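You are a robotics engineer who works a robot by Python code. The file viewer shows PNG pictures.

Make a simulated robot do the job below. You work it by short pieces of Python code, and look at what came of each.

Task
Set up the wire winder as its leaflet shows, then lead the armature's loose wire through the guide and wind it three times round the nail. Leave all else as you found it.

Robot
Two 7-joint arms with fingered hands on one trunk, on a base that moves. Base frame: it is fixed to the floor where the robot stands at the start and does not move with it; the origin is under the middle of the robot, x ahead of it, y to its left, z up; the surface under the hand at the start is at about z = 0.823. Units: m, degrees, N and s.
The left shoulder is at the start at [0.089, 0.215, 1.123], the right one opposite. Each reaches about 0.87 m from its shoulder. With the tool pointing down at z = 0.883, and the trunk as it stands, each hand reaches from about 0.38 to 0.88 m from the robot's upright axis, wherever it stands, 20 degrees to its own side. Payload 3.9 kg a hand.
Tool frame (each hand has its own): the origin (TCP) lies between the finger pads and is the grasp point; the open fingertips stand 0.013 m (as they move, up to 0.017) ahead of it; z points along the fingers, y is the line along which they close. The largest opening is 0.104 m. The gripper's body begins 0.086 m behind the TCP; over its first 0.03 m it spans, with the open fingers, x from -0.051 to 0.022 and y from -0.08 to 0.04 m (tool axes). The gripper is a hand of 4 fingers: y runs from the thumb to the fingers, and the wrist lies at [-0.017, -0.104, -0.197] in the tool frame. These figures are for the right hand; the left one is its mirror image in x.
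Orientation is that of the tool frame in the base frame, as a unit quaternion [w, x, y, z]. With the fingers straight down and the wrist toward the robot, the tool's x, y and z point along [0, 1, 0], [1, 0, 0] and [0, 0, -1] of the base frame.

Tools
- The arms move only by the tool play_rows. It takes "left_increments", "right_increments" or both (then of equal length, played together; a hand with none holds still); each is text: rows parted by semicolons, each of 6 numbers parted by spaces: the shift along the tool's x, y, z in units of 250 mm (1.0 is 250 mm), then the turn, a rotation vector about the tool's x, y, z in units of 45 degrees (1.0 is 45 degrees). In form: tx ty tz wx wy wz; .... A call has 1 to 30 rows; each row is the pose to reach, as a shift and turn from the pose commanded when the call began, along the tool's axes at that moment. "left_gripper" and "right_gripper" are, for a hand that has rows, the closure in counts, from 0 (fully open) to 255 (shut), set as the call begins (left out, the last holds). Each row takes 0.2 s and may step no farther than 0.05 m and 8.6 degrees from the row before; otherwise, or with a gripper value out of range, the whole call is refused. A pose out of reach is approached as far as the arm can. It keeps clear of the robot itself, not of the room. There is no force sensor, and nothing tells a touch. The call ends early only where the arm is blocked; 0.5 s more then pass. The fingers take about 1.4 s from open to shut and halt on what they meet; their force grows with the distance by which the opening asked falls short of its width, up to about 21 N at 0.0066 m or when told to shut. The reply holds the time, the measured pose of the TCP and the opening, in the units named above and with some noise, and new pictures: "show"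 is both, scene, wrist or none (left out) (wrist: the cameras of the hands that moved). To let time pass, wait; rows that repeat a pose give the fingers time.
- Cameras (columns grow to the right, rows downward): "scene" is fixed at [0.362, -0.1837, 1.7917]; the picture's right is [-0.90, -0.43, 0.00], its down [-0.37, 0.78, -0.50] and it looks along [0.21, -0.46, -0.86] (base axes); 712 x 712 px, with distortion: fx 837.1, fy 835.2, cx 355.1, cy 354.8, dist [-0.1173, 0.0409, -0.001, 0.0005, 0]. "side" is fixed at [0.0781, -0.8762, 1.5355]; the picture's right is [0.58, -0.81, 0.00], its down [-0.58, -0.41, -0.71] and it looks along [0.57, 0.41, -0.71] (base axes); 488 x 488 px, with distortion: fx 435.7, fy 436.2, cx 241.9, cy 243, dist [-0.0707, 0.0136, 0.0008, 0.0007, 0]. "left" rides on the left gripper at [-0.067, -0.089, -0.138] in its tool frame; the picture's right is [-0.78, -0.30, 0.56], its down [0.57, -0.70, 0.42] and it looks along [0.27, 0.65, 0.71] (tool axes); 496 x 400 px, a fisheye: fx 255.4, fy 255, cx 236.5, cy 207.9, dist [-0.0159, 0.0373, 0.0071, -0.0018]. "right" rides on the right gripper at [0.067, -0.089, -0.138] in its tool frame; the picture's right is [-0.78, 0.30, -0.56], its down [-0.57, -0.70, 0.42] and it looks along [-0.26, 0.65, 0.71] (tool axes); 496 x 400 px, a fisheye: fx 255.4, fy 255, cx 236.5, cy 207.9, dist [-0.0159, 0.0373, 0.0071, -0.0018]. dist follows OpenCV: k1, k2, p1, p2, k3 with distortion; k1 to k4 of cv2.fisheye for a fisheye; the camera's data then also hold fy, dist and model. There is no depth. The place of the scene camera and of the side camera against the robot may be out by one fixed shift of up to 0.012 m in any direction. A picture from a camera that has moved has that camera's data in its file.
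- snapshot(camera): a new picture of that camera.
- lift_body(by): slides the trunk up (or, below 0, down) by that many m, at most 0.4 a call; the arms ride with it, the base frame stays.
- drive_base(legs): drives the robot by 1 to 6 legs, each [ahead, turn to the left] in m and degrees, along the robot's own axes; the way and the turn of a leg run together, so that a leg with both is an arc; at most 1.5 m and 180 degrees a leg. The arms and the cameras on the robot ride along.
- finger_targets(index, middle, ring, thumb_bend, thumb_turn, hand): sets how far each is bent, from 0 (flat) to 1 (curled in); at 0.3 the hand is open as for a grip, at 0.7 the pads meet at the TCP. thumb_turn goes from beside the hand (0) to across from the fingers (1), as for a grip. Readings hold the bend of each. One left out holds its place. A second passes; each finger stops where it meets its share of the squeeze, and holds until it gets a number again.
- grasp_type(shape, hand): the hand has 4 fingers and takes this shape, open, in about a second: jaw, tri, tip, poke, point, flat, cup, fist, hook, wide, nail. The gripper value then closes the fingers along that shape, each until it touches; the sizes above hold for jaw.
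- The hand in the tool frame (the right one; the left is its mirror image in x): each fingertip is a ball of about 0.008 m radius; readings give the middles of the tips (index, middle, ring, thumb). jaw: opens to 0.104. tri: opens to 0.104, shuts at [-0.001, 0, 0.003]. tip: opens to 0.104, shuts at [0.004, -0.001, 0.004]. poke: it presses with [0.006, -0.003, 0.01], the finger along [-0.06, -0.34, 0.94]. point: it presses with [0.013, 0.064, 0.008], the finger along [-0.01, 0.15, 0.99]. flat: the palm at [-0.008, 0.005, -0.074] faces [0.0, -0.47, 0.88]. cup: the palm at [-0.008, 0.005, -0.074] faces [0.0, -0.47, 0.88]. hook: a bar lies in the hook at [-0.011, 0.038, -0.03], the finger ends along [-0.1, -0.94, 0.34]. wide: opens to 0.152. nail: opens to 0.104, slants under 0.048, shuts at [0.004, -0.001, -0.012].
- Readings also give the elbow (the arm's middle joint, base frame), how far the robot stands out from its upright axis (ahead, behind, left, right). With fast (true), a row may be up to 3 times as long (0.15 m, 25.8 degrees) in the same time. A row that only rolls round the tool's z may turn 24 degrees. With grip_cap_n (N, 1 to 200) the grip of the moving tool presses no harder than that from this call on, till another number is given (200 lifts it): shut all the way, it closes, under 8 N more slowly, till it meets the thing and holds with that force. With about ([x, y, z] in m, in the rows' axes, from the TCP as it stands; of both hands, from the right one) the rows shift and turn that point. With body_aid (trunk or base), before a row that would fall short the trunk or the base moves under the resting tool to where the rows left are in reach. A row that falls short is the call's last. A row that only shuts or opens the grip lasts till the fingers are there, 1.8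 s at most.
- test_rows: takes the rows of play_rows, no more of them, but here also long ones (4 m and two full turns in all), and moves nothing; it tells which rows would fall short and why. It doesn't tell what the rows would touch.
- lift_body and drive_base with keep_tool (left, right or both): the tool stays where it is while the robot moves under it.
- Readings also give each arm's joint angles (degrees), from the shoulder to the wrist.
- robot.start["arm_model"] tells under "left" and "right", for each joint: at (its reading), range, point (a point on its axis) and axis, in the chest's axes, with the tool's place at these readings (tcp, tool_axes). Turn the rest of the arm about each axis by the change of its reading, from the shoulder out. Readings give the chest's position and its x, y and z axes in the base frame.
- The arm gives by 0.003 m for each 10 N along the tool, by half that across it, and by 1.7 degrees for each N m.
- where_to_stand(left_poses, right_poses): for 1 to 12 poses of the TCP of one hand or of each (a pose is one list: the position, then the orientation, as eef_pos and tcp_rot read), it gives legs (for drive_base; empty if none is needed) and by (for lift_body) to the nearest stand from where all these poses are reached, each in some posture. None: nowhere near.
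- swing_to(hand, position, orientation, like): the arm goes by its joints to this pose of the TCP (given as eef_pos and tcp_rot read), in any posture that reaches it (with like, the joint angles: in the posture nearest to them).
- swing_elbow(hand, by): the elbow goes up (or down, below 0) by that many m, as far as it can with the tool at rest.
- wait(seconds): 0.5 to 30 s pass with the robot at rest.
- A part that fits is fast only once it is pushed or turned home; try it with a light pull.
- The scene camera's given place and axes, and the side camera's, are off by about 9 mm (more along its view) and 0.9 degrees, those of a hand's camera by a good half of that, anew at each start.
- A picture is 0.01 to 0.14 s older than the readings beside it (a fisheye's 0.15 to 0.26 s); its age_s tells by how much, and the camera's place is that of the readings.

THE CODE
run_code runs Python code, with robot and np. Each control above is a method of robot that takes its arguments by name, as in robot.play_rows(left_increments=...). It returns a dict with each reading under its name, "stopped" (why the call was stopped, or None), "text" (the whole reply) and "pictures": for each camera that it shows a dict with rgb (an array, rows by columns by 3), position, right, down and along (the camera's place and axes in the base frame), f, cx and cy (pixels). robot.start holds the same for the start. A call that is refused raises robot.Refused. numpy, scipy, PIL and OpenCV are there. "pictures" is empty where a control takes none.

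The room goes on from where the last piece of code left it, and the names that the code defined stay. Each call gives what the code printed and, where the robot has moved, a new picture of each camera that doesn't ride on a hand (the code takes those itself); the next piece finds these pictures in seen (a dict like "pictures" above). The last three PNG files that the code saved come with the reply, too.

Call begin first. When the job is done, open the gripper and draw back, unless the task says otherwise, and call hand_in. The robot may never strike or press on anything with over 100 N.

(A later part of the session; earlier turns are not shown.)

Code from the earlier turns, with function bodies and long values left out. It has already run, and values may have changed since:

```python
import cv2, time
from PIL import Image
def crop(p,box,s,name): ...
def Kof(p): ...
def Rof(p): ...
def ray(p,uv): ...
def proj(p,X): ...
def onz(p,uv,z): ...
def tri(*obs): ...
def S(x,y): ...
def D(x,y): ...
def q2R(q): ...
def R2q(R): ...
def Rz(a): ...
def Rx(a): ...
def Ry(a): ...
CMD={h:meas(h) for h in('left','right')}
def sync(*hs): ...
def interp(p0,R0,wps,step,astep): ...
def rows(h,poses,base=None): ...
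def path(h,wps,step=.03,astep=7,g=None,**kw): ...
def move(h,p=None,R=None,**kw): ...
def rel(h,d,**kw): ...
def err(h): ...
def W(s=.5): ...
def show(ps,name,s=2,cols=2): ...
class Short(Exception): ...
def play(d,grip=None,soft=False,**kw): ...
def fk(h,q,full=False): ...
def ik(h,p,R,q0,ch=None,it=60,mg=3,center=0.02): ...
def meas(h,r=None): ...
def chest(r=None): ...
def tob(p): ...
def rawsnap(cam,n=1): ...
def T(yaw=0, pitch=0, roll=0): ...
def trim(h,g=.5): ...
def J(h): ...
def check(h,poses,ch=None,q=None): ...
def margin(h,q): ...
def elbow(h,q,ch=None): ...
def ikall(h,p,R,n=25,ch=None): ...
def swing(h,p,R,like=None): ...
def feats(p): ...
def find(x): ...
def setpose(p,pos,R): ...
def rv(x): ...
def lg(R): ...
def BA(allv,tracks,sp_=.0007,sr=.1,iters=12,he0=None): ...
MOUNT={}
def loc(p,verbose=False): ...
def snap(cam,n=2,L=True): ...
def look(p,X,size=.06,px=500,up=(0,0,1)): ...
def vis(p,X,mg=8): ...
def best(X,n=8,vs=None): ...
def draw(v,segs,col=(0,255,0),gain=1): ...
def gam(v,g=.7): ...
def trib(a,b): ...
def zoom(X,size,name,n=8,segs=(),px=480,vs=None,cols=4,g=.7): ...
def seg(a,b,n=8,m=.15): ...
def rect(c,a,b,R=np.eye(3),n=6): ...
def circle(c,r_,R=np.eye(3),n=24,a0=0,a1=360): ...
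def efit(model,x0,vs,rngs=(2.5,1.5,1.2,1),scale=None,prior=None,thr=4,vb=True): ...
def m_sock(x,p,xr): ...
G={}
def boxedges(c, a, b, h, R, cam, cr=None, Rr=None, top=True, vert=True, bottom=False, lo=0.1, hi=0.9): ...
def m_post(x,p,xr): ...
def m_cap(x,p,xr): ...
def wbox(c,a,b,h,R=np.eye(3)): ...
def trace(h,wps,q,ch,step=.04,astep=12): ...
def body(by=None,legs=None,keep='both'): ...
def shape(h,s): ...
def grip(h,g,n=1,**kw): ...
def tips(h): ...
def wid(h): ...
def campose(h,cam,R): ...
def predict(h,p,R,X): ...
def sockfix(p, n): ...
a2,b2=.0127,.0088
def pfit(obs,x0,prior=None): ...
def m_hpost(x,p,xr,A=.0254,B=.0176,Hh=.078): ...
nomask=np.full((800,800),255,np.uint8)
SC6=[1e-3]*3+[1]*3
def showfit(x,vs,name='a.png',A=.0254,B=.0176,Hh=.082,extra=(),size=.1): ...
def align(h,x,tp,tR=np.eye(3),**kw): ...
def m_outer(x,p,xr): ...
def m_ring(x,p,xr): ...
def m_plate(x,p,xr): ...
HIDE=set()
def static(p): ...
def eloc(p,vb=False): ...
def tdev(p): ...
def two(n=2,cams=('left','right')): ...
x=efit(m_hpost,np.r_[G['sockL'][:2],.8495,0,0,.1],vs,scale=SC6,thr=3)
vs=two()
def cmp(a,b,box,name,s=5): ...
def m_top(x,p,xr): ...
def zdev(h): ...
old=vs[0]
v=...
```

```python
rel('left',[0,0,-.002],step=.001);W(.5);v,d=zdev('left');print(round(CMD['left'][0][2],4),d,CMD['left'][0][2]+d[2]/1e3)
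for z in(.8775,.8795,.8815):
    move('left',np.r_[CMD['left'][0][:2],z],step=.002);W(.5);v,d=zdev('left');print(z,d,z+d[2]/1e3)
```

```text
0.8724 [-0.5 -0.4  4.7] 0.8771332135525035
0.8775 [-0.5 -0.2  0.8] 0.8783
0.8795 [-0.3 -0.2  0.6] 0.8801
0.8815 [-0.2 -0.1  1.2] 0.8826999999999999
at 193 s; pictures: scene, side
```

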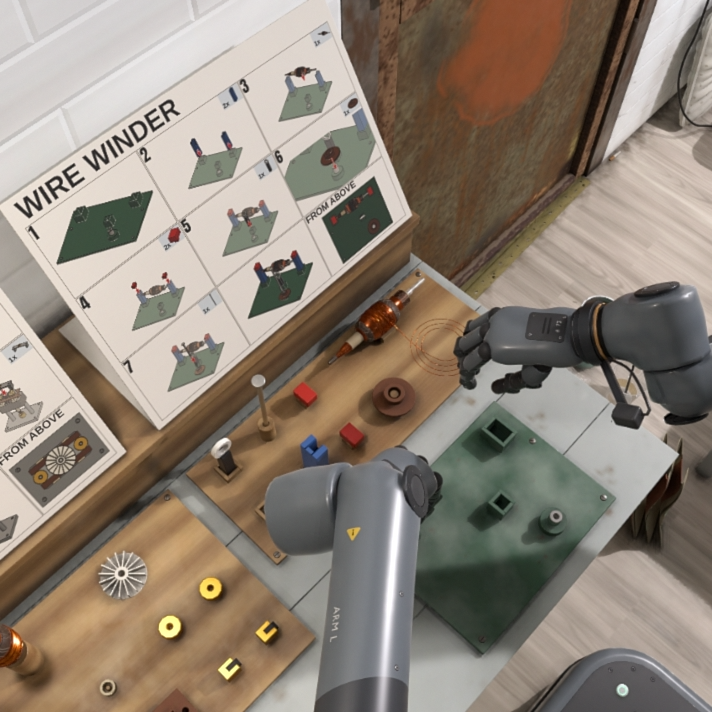

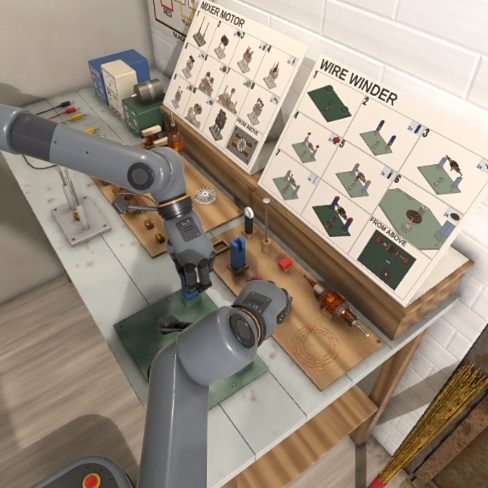

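```python
v0=v
move('left',np.r_[CMD['left'][0][:2],.8775],step=.002);grip('left',255,n=3,grip_cap_n=200);W(.5)
def ptop(v,x0):
    v=dict(v);v['mask']=nomask;return v
pa=two(2,['right'])[0]
for z in(.874,.871,.869):
    move('left',np.r_[CMD['left'][0][:2],z],step=.0015);W(.5);v,d=zdev('left');print(z,d,z+d[2]/1e3,wid('left'))
pb=two(2,['right'])[0];cmp(pa,pb,(20,70,140,200),'a.png')
for z in(.876,.879,.881):
    move('left',np.r_[CMD['left'][0][:2],z],step=.002);W(.5);v,d=zdev('left');print(z,d,z+d[2]/1e3)
pc=two(2,['right'])[0];cmp(pa,pc,(20,70,140,200),'b.png')
```

```text
0.874 [-0.9  0.1  4. ] 0.878 0.0112
0.871 [-0.5 -0.4  6.5] 0.8775 0.0114
0.869 [-0.5 -0.6  8. ] 0.877 0.0117
0.876 [-0.6 -0.2  1.8] 0.8778
0.879 [-0.5 -0.1  0.8] 0.8798
0.881 [-0.7 -0.   0.8] 0.8818
at 202 s; pictures: scene, side, a.png, b.png
```

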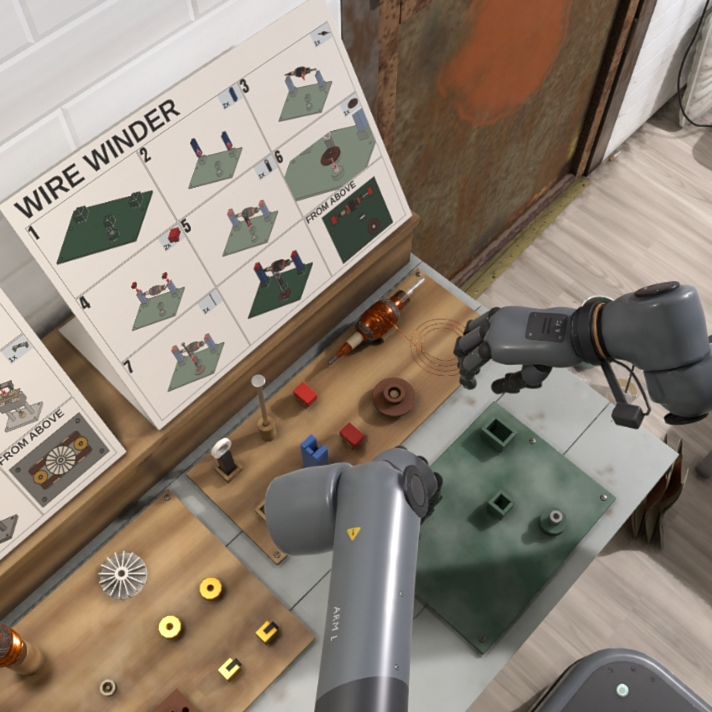

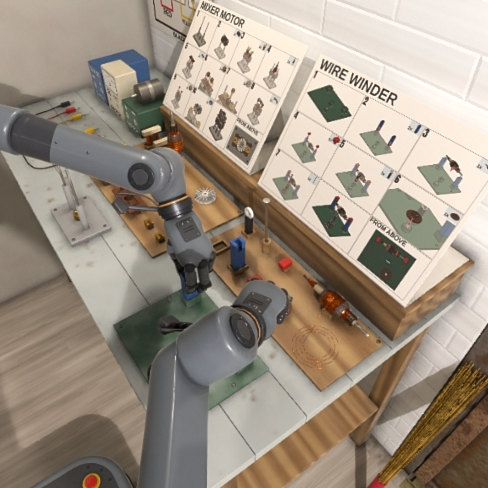

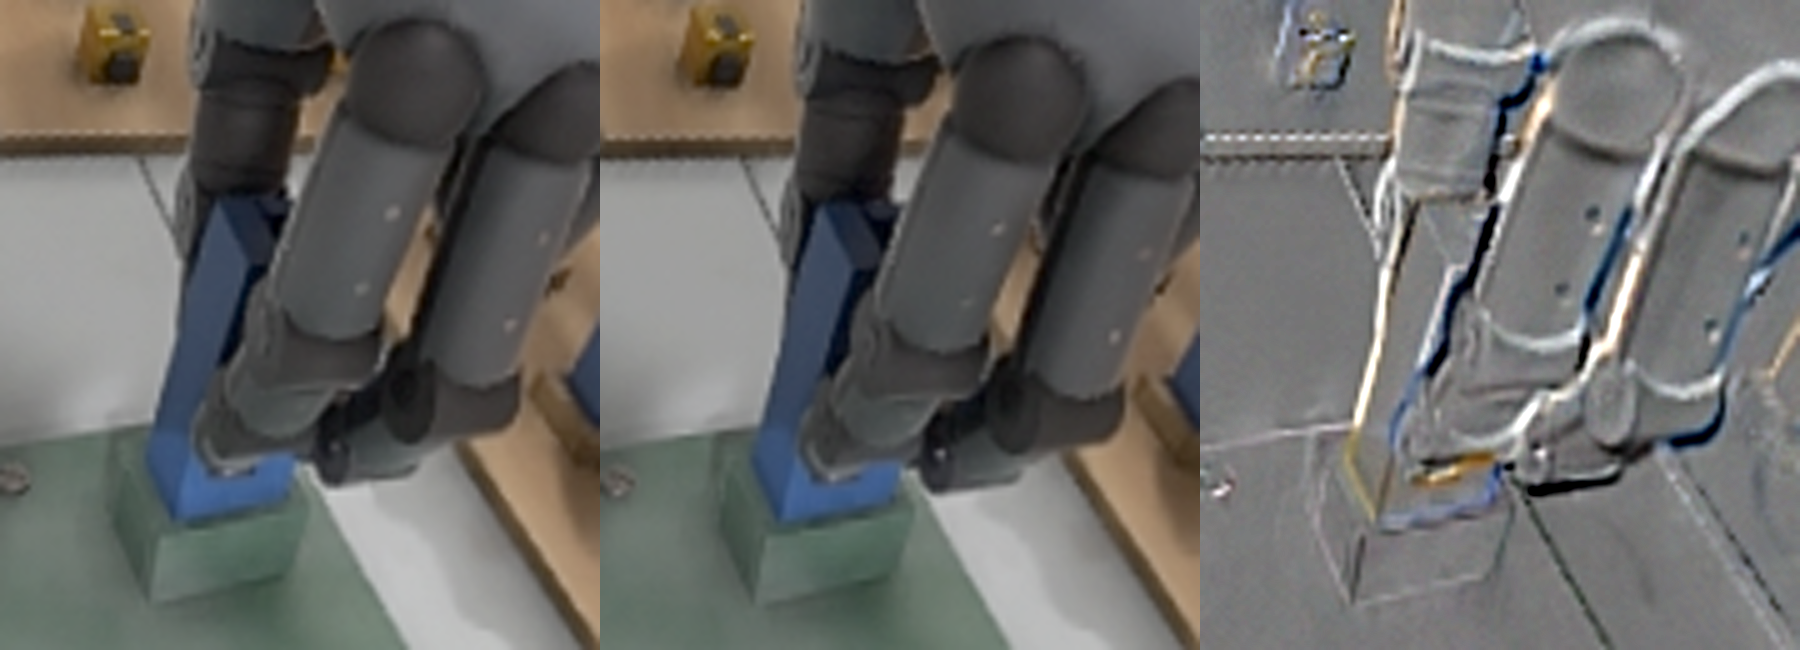

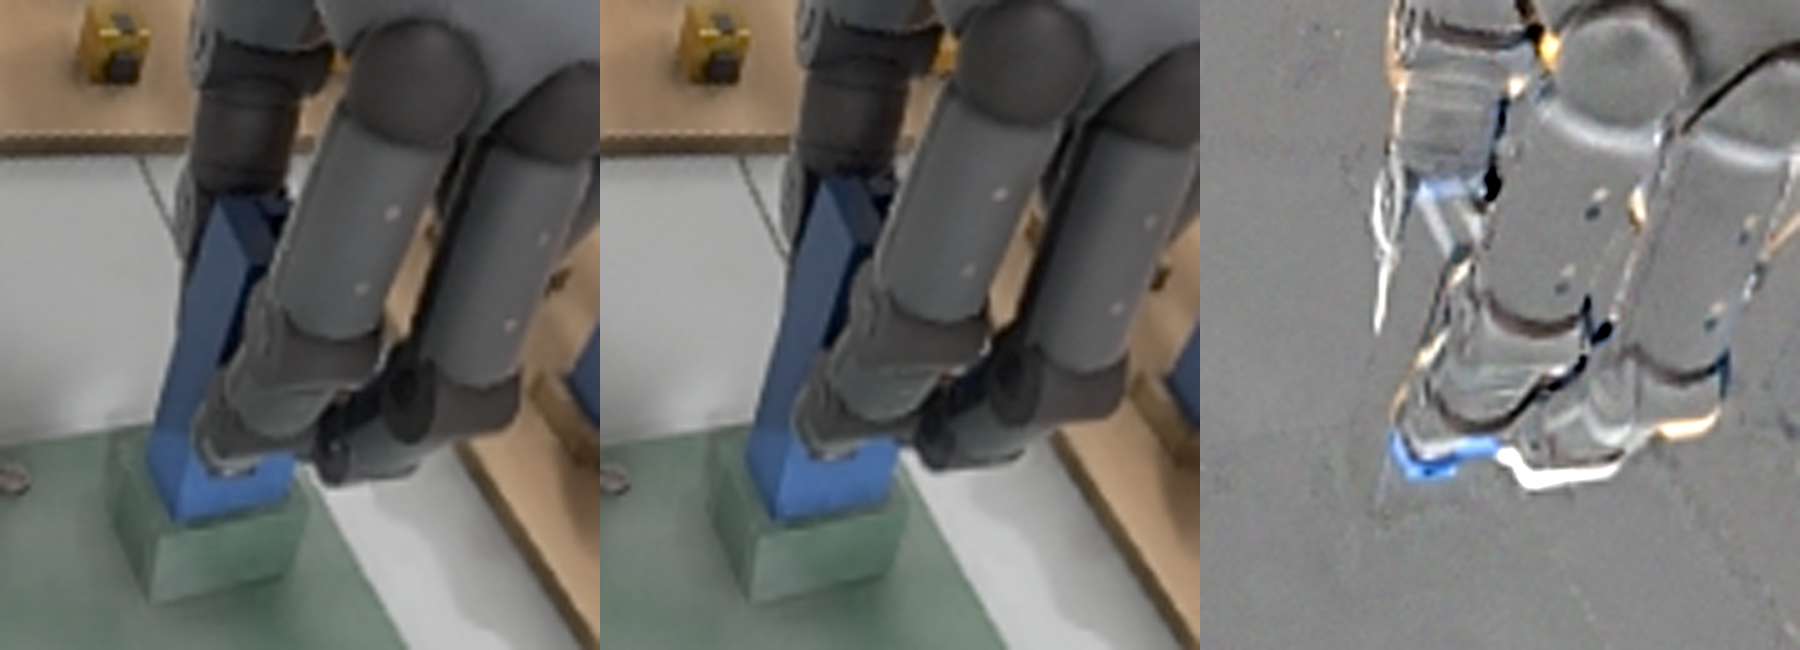

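```python
move('left',np.r_[CMD['left'][0][:2],.8765],step=.002);grip('left',255,n=2,grip_cap_n=8);grip('left',165);print(wid('left'))
rel('left',[0,0,.08],step=.015);W(.5)
vs=two(2,('left','right','side'));HIDE.add('sockL')
def m_stand(x,p,xr):
    R=rv(np.radians(x[3:6]));Rr=rv(np.radians(xr[3:6]))
    return boxedges(x[:3],.0254,.0176,.06,R,p['position'],xr[:3],Rr)
x=efit(m_stand,[.586,-.3087,.909,0,0,0],vs[1:],scale=SC6,prior=[.002,.002,.003,2,2,2])
R=rv(np.radians(x[3:]));show([draw(gam(look(v,x[:3]-[0,0,.03],.12,640)),wbox(x[:3],.0254,.0176,.082,R)) for v in vs],'a.png',1,3)
```

```text
0.0345
n 68 med px 0.19 x [ 0.5844 -0.3128  0.9131 -0.3854  0.847  -3.6307] sd [0.62 1.06 0.76 1.83 0.96 2.58]
at 207 s; pictures: scene, side, a.png
```

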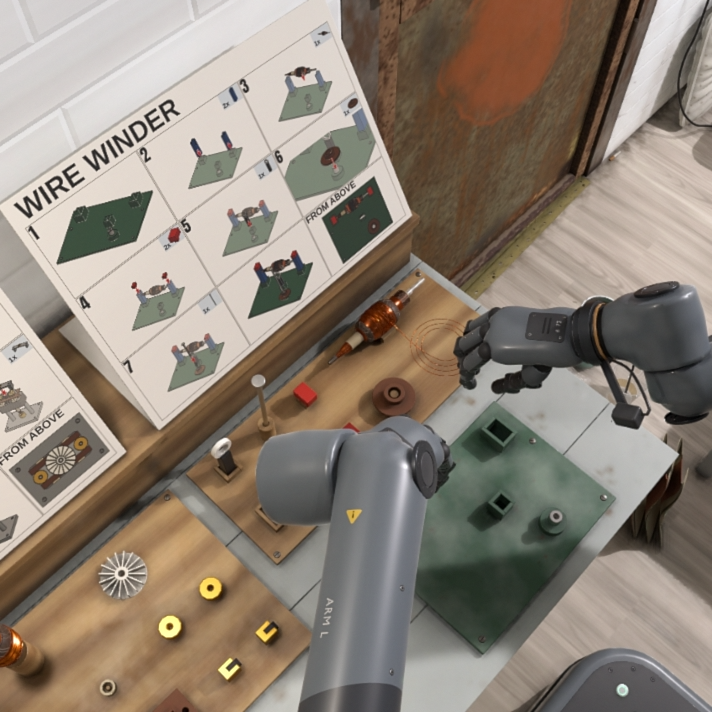

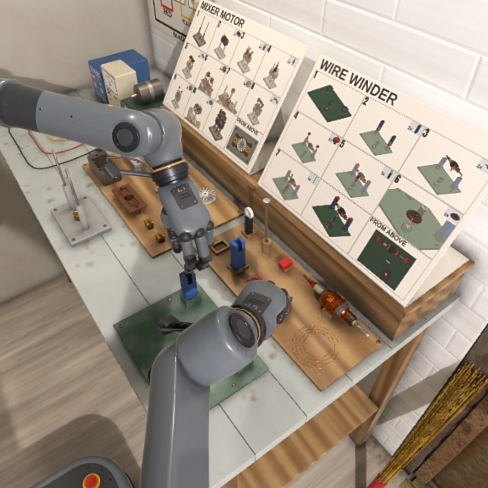

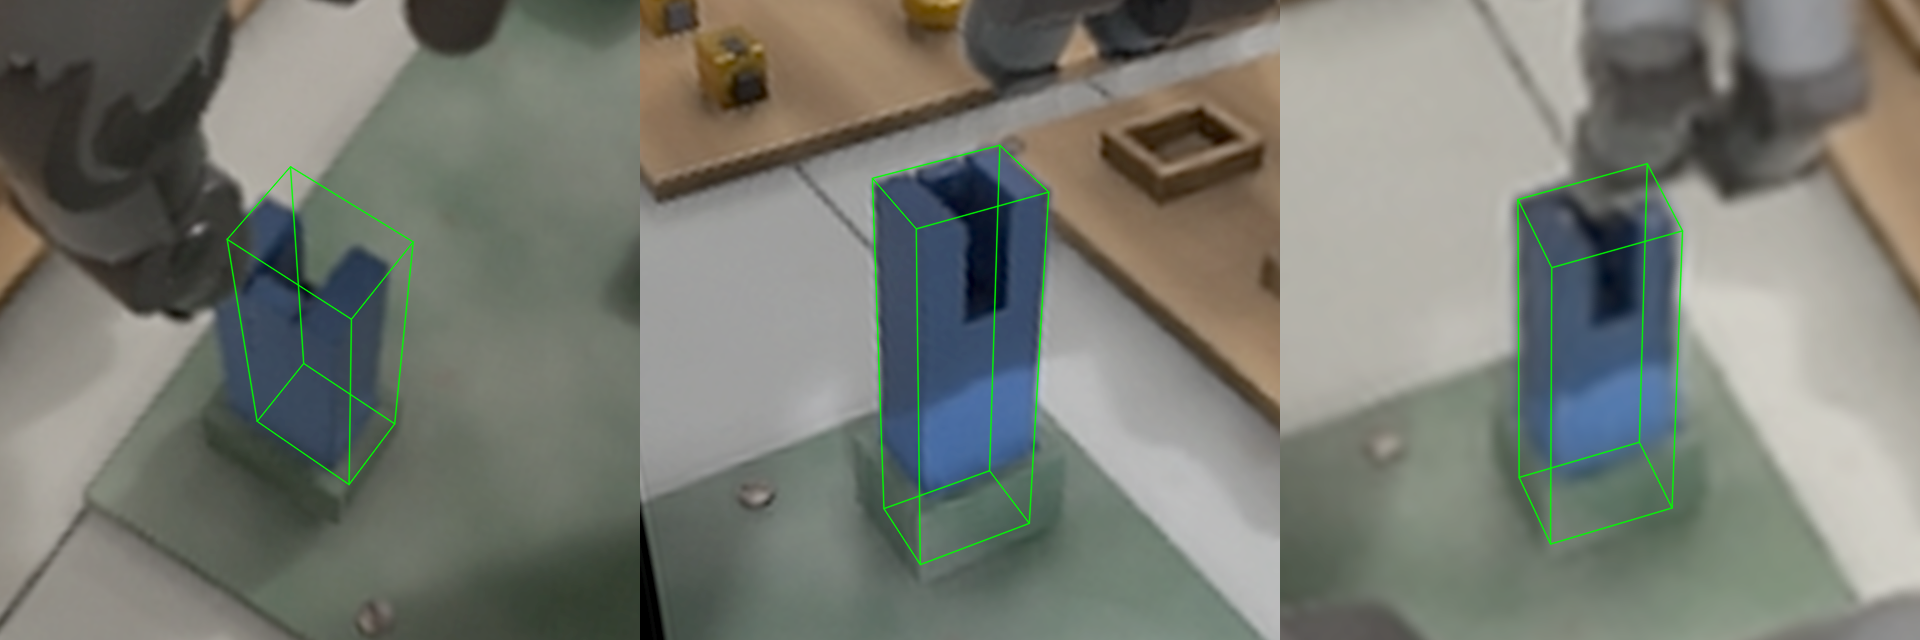

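```python
x=efit(m_stand,[.586,-.3087,.909,0,0,0],vs,scale=SC6,prior=[.0003,.0003,.003,1,1,1])
path('right',[(CMD['right'][0]+[0,-.03,.07],CMD['right'][1]),([.58,-.72,1.05],T(20))])
path('left',[([.60,-.30,1.01],T(-80)),([.64,-.30,1.02],T(0)),([.69,-.295,1.0],T(80)),([.7119,-.2954,.96],T(90))]);W(.5)
print(J('left'),err('left'))
pl=two(2,['left'])[0];print(tdev(pl))
show([draw(pl,wbox(G['post2'][:3],.0254,.0176,.082))],'a.png',2)
```

```text
n 93 med px 0.31 x [ 0.5864 -0.3093  0.9102  0.6162  0.1285 -0.0144] sd [0.2  0.37 0.29 0.59 0.34 1.15]
[62.0, 16.0, -66.7, 60.4, 41.8, -110.5, 141.5] (array([ 0.6, -0.2,  0.6]), array([ 0.11,  0.02, -0.23]))
(array([-0.1,  0.6,  1. ]), array([ 0.23, -0.1 , -0.26]))
at 216 s; pictures: scene, side, a.png
```

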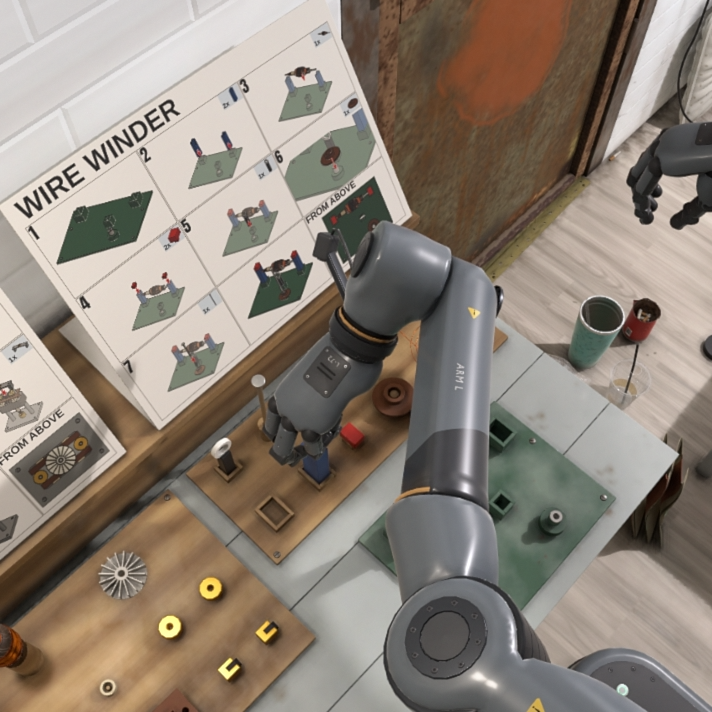

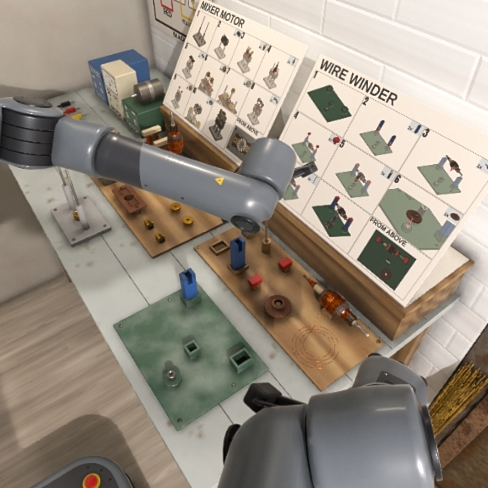

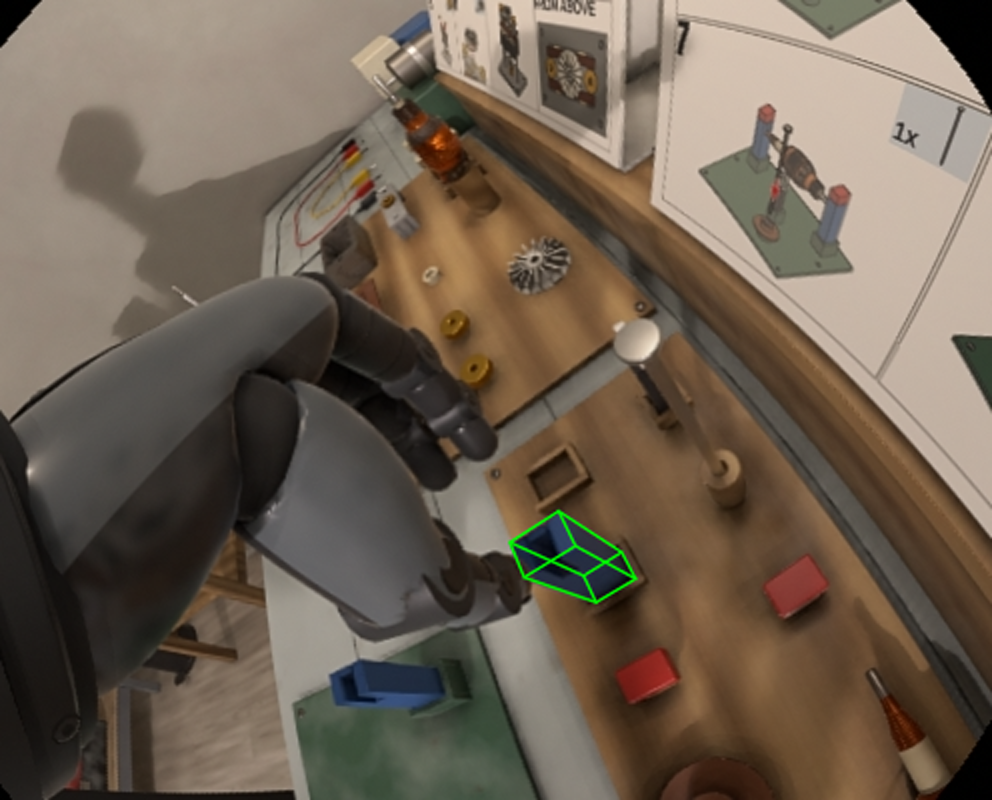

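```python
move('left',[.7119,-.2954,.877],step=.015);W(.5);print(err('left'),J('left'))
grip('left',255,n=3,grip_cap_n=10);W(.5);print(wid('left'),tips('left')*1e3)
rel('left',[0,0,.02],step=.007);rel('left',[0,0,.085])
path('left',[([.665,-.37,.99],T(45)),([.63,-.42,.99],T(0)),([.60,-.47,.98],T(-60)),([.5854,-.4827,.96],T(-90))])
move('left',[.5845,-.4835,.905],step=.015);print(wid('left'),J('left'))
for cam,R in[([.50,-.64,1.04],T(28,15)),([.62,-.70,1.04],T(65,15)),([.56,-.68,1.04],T(45,15))]:
    p=campose('right',cam,R);print(p,predict('right',p,R,[[.586,-.483,.847],[.586,-.483,.92]]),check('right',[(p,R)]))
```

```text
(array([ 0.5, -0.3, -0.2]), array([ 0.11,  0.02, -0.23])) [60.7, 7.3, -73.6, 42.3, 42.5, -97.6, 140.5]
0.01 [[ -7.9  12.1   5.1]
 [ 11.3  13.1   3.6]
 [ 29.7  -6.  -63. ]
 [  1.2 -16.    2.6]]
0.0105 [73.4, 32.5, -94.7, 90.2, 95.7, -29.5, -26.8]
[ 0.6421 -0.6421  0.9289] [[ 49.3605 178.9337]
 [ 65.3521 115.6434]] [(array([ 15.,  68., -49., 108.,  24., -19.,  40.]), np.float64(0.0))]
[ 0.7348 -0.6162  0.9289] [[ 53.4681 150.4761]
 [ 70.954   90.6228]] [(array([ 40.,  46., -39.,  67., 106., -53., -66.]), np.float64(0.0))]
[ 0.6965 -0.6405  0.9289] [[ 38.6145 161.9778]
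 [ 53.0488  98.4685]] [(array([ 35.,  66., -56.,  94.,  95., -22., -29.]), np.float64(0.0))]
at 230 s; pictures: scene, side
```

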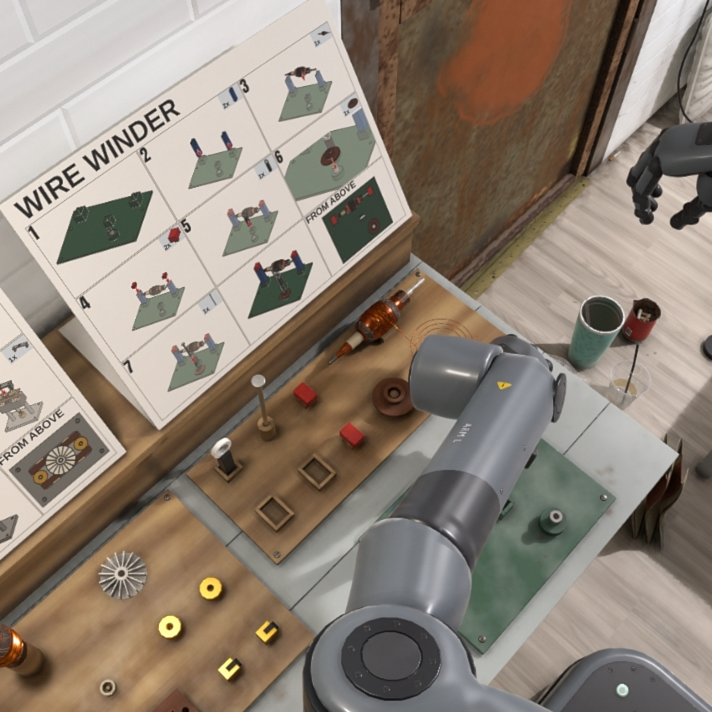

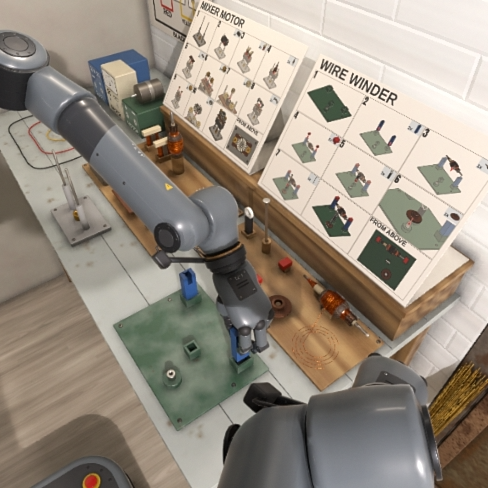

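```python
R_=T(18,15);p=campose('right',[.47,-.62,1.03],R_);print(p,predict('right',p,R_,[[.586,-.483,.847],[.586,-.483,.92]]))
move('right',p,R_);W(.5);print(J('right'))
vs=two(3);b0=np.array([.5861,-.4827,.857])
V=[look(v,b0+[0,0,.015],.09,640) for v in vs]
segs=wbox(b0+[0,0,.082],.0254,.0176,.082)+wbox(G['sockR'][:3],.0268,.0187,0)
show([draw(gam(v),segs) for v in V],'a.png',1)
```

```text
[ 0.6096 -0.6468  0.9189] [[ 55.7873 172.3211]
 [ 74.7094 106.473 ]]
[3.1, 65.0, -41.8, 112.6, 4.8, -26.4, 56.5]
at 232 s; pictures: scene, side, a.png
```

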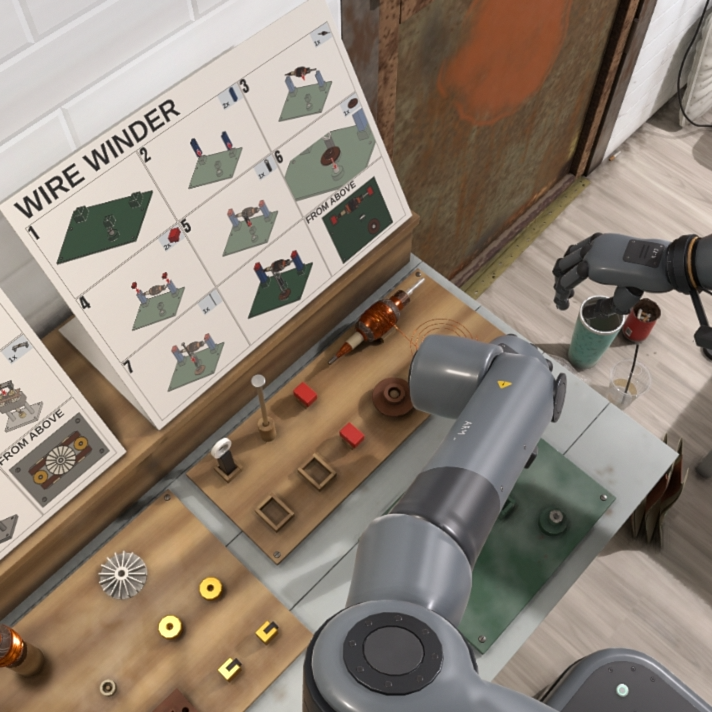

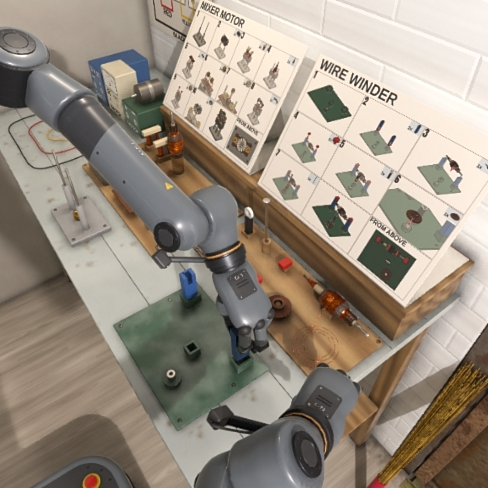

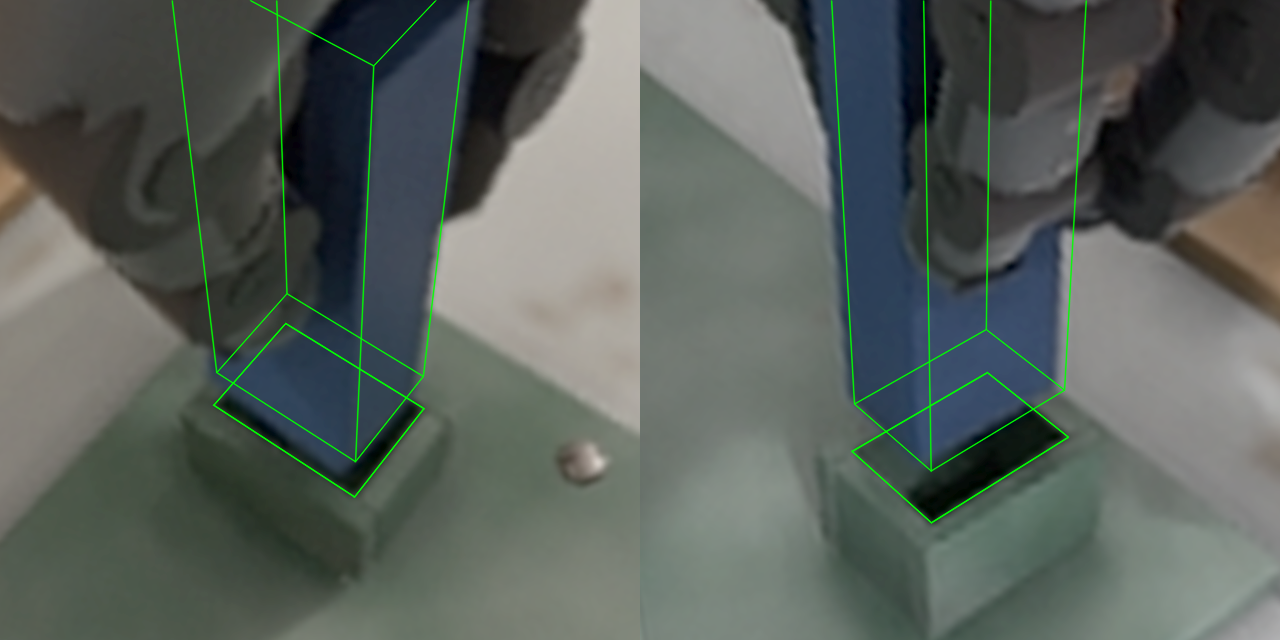

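```python
x=pfit([(V[0],(a2,b2,0),(209,383)),(V[0],(-a2,b2,0),(346,476)),(V[0],(-a2,-b2,0),(415,385)),(V[1],(-a2,b2,0),(209,399)),(V[1],(-a2,-b2,0),(285,467)),(V[1],(a2,-b2,0),(415,387)),(V[0],(-a2,b2,.082),(370,80))],np.r_[b0,0,0,0]);print(x)
x=efit(m_hpost,x,vs,scale=SC6,thr=3)
tg=np.r_[.5861,-.4827,.8515]
align('left',x,tg);W(.6)
vs=two();x=efit(m_hpost,np.r_[tg,0,0,0],vs,scale=SC6,thr=3);print((x[:3]-tg)*1e3,[tdev(v) for v in vs])
tg[2]=.8492;align('left',x,tg);W(.6)
vs=two();x=efit(m_hpost,np.r_[tg,0,0,0],vs,scale=SC6,thr=3);print((x[:3]-tg)*1e3,[tdev(v) for v in vs])
showfit(x,vs,extra=wbox(G['sockR'][:3],.0268,.0187,0),size=.08)
show([gam(look(v,G['sockR'][:3],.05,640)) for v in vs],'b.png',1)
```

```text
res [-1.3 -0.1  0.7 -3.5 -0.6  2.1 -1.6  1.6 -1.2  0.4  1.1 -0.8 -0.2 -0. ]
[ 0.5863 -0.4808  0.8562  0.529  -0.3741  0.2348]
n 176 med px 0.15 x [ 0.5863 -0.4808  0.8563  0.3623 -1.6285 -2.6733] sd [0.09 0.1  0.19 0.16 0.11 0.3 ]
n 169 med px 0.13 x [ 0.5866 -0.4813  0.8499  0.3765  0.5194  0.5171] sd [0.08 0.11 0.19 0.19 0.11 0.37]
[ 0.4514  1.4066 -1.6175] [(array([-0.6,  2.2,  0.6]), array([-0.04,  0.1 ,  0.08])), (array([ 1.2, -0.2, -1.4]), array([0.29, 0.59, 0.04]))]
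n 178 med px 0.18 x [ 0.5857 -0.484   0.8513  0.7115 -0.0991 -0.8638] sd [0.08 0.09 0.16 0.15 0.11 0.31]
[-0.3555 -1.2701  2.1272] [(array([-0.2, -0.4,  0.4]), array([0.24, 0.29, 0.05])), (array([ 1.4, -0.3, -1.3]), array([0.27, 0.71, 0.03]))]
at 234 s; pictures: scene, side, a.png, b.png
```

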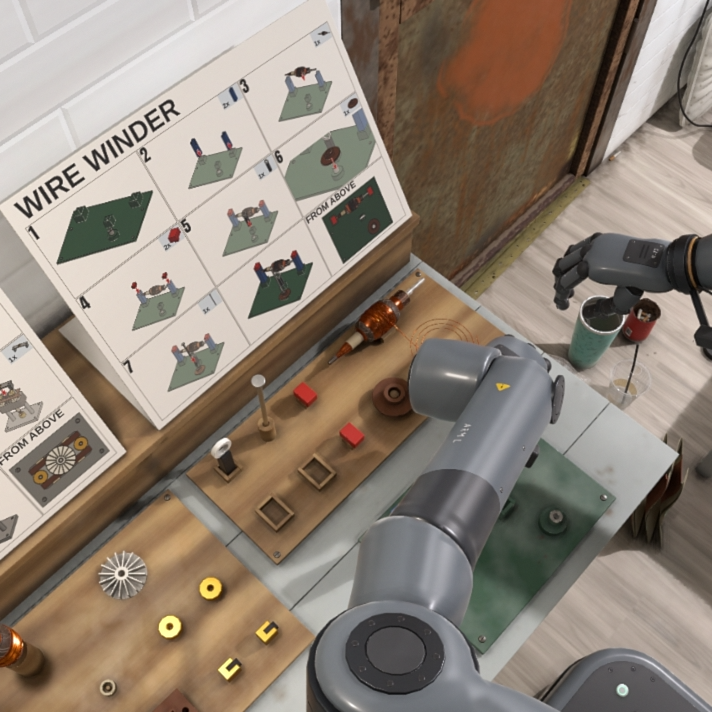

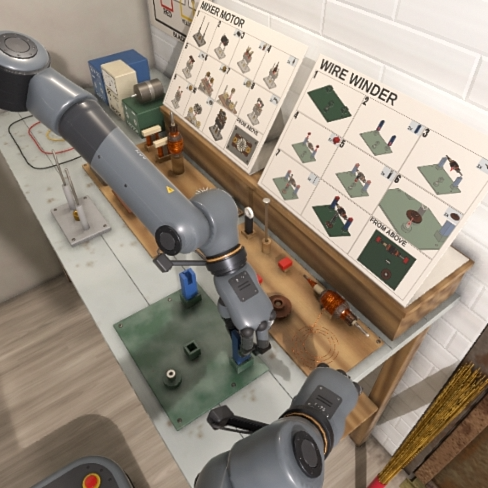

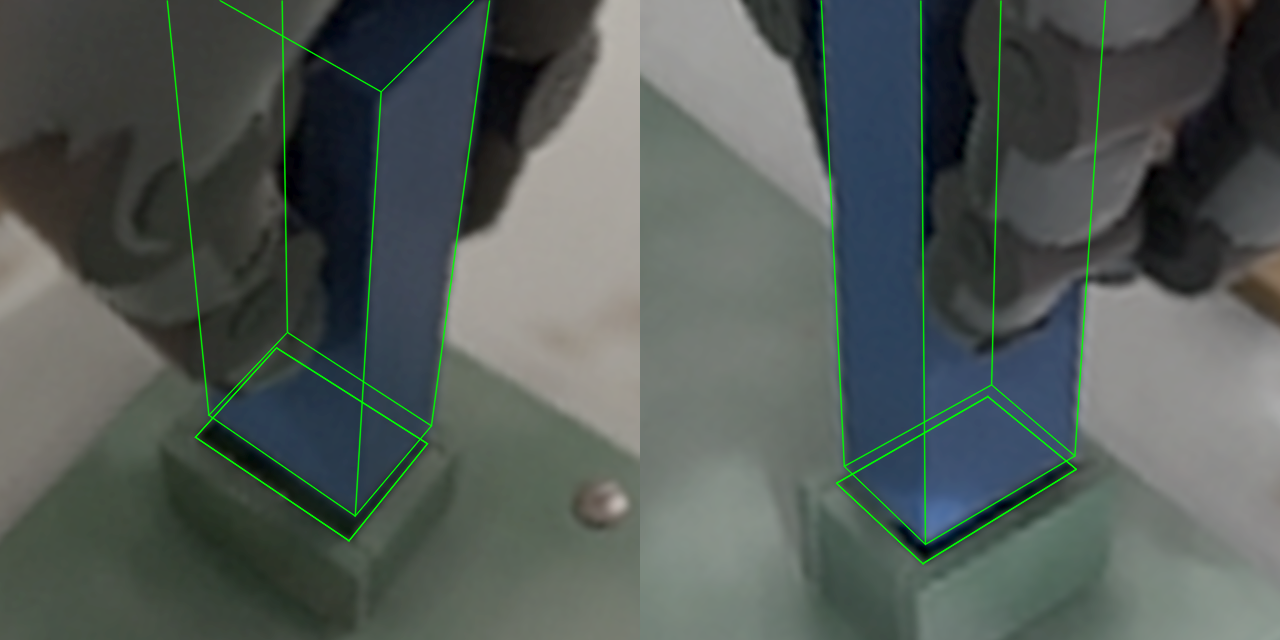

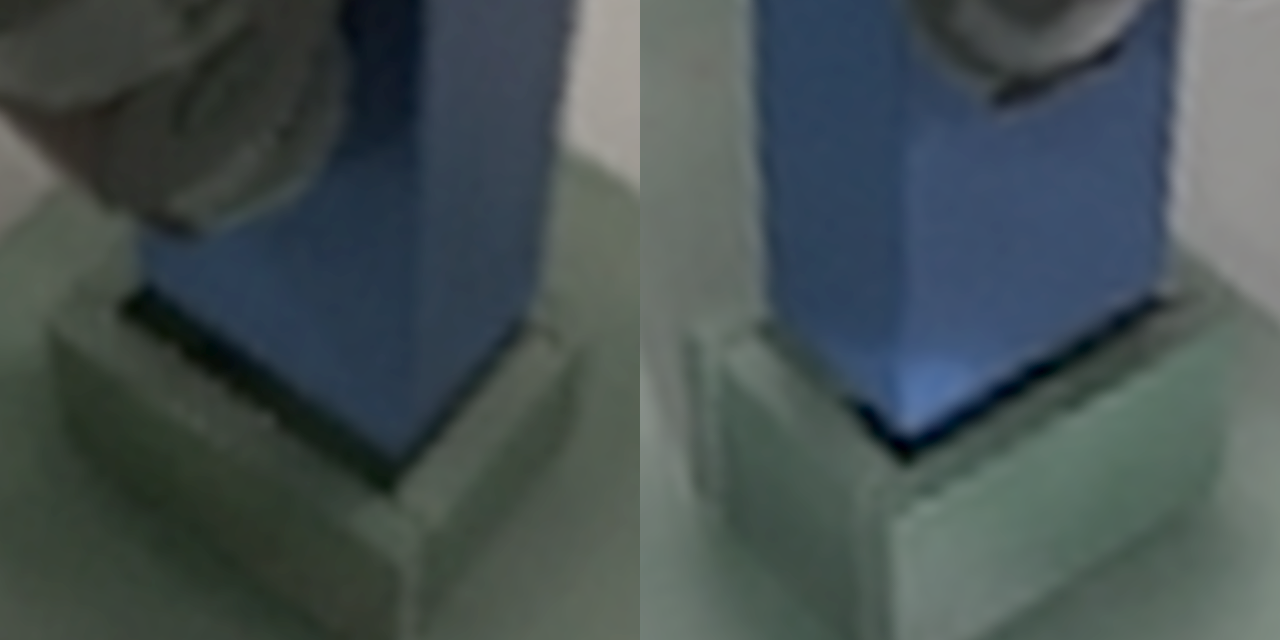

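```python
def two(n=2,cams=('left','right'),free=True):
    vs=[]
    for c in cams:
        v=snap(c,n,L=False)
        if c in MOUNT:
            if free:
                pc=CMD[c][0]+CMD[c][1]@MOUNT[c][0]
                if np.linalg.norm(pc-v['position'])<.004: v=setpose(v,(pc+v['position'])/2,Rof(v))
            v=eloc(v)
        v['mask']=nomask;vs.append(v)
    return vs
x[3:]*=.7
align('left',x,tg);W(.6)
vs=two();x=efit(m_hpost,np.r_[tg,0,0,0],vs,scale=SC6,thr=3);print((x[:3]-tg)*1e3,[tdev(v) for v in vs])
showfit(x,vs,extra=wbox(G['sockR'][:3],.0268,.0187,0),size=.08)
show([gam(look(v,G['sockR'][:3],.05,640)) for v in vs],'b.png',1)
```

```text
n 167 med px 0.16 x [ 0.5863 -0.483   0.8489  0.1083 -0.5407 -0.2527] sd [0.09 0.09 0.16 0.15 0.11 0.32]
[ 0.237  -0.3511 -0.258 ] [(array([-0.4, -0.7,  0.4]), array([ 0.43, -0.12, -0.06])), (array([ 1.4, -0.2, -1.8]), array([0.31, 0.47, 0.07]))]
at 235 s; pictures: scene, side, a.png, b.png
```

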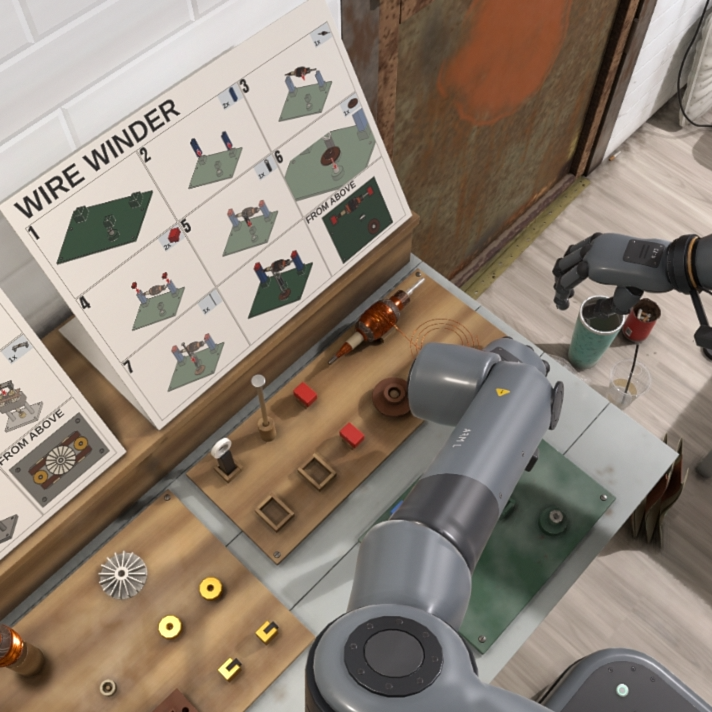

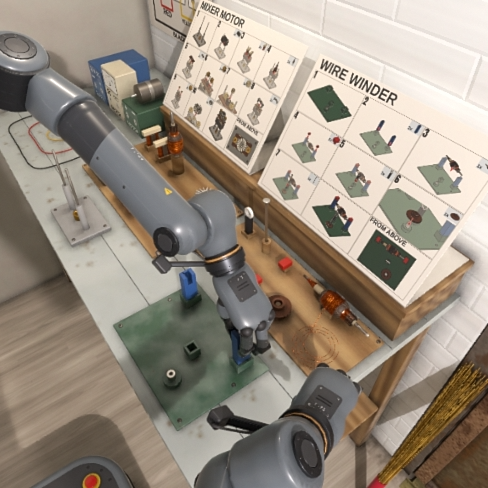

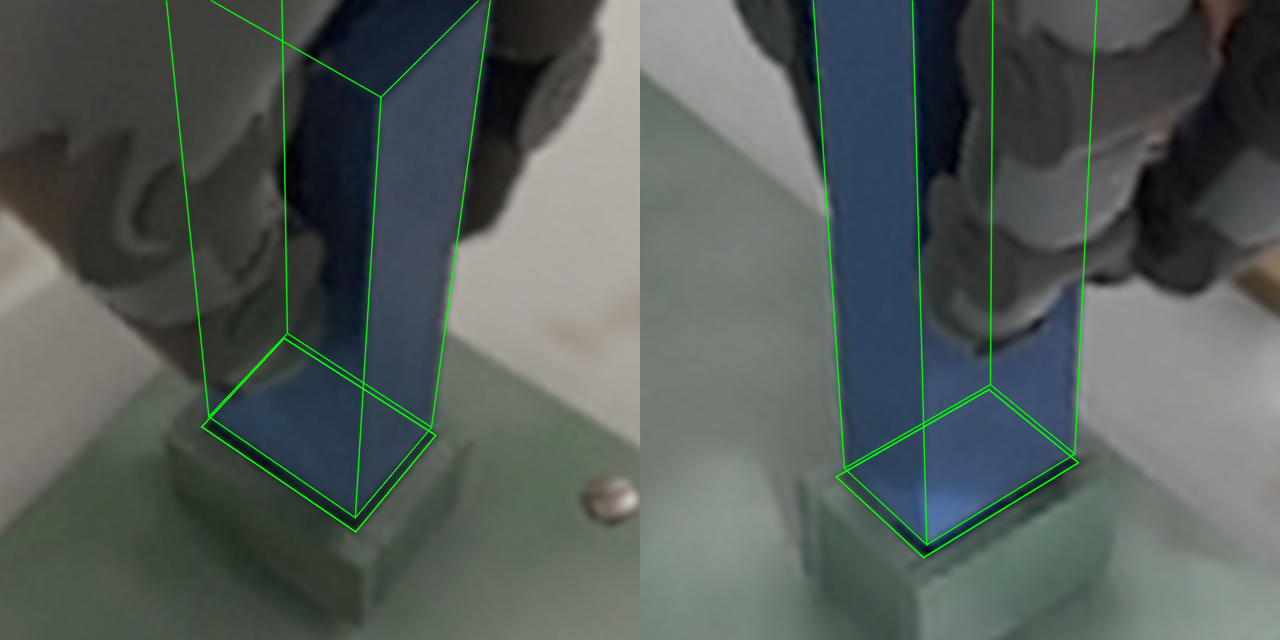

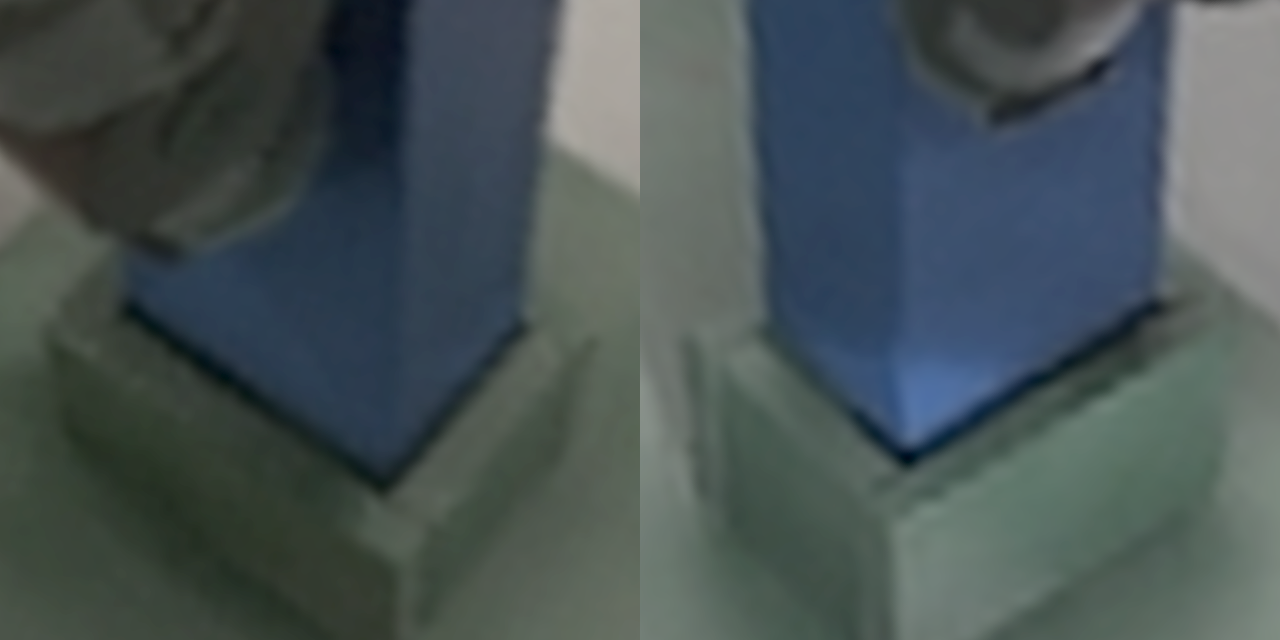

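```python
old=vs[0];z0=CMD['left'][0][2]
rel('left',[-.0001,.0002,0]);rel('left',[0,0,-.006],step=.0015);W(.5);v,d=zdev('left');print(d,err('left')[0])
cmp(old,v,(190,200,310,320),'a.png')
if d[2]<2:
    rel('left',[0,0,-.012],step=.002)
    for i in range(4):
        rel('left',[0,0,-.002],step=.001);W(.5);v,d=zdev('left');print(round(.8489+CMD['left'][0][2]-z0,4),d,err('left')[0],wid('left'))
        if d[2]>3:break
    cmp(old,v,(190,200,310,320),'b.png')
```

```text
[-0.3 -0.9  0.1] [ 0.7 -0.7  0. ]
0.8289 [0.1 0.  1.2] [1.3 1.2 1.1] 0.0103
0.8269 [-0.1 -0.3  0.6] [ 0.5 -0.2  0.2] 0.0103
0.8249 [-0.3 -0.3  2.3] [ 0.6 -0.1  1.7] 0.0113
0.8229 [-0.4 -0.3  3.8] [-0.5  0.1  3. ] 0.0117
at 243 s; pictures: scene, side, a.png, b.png
```

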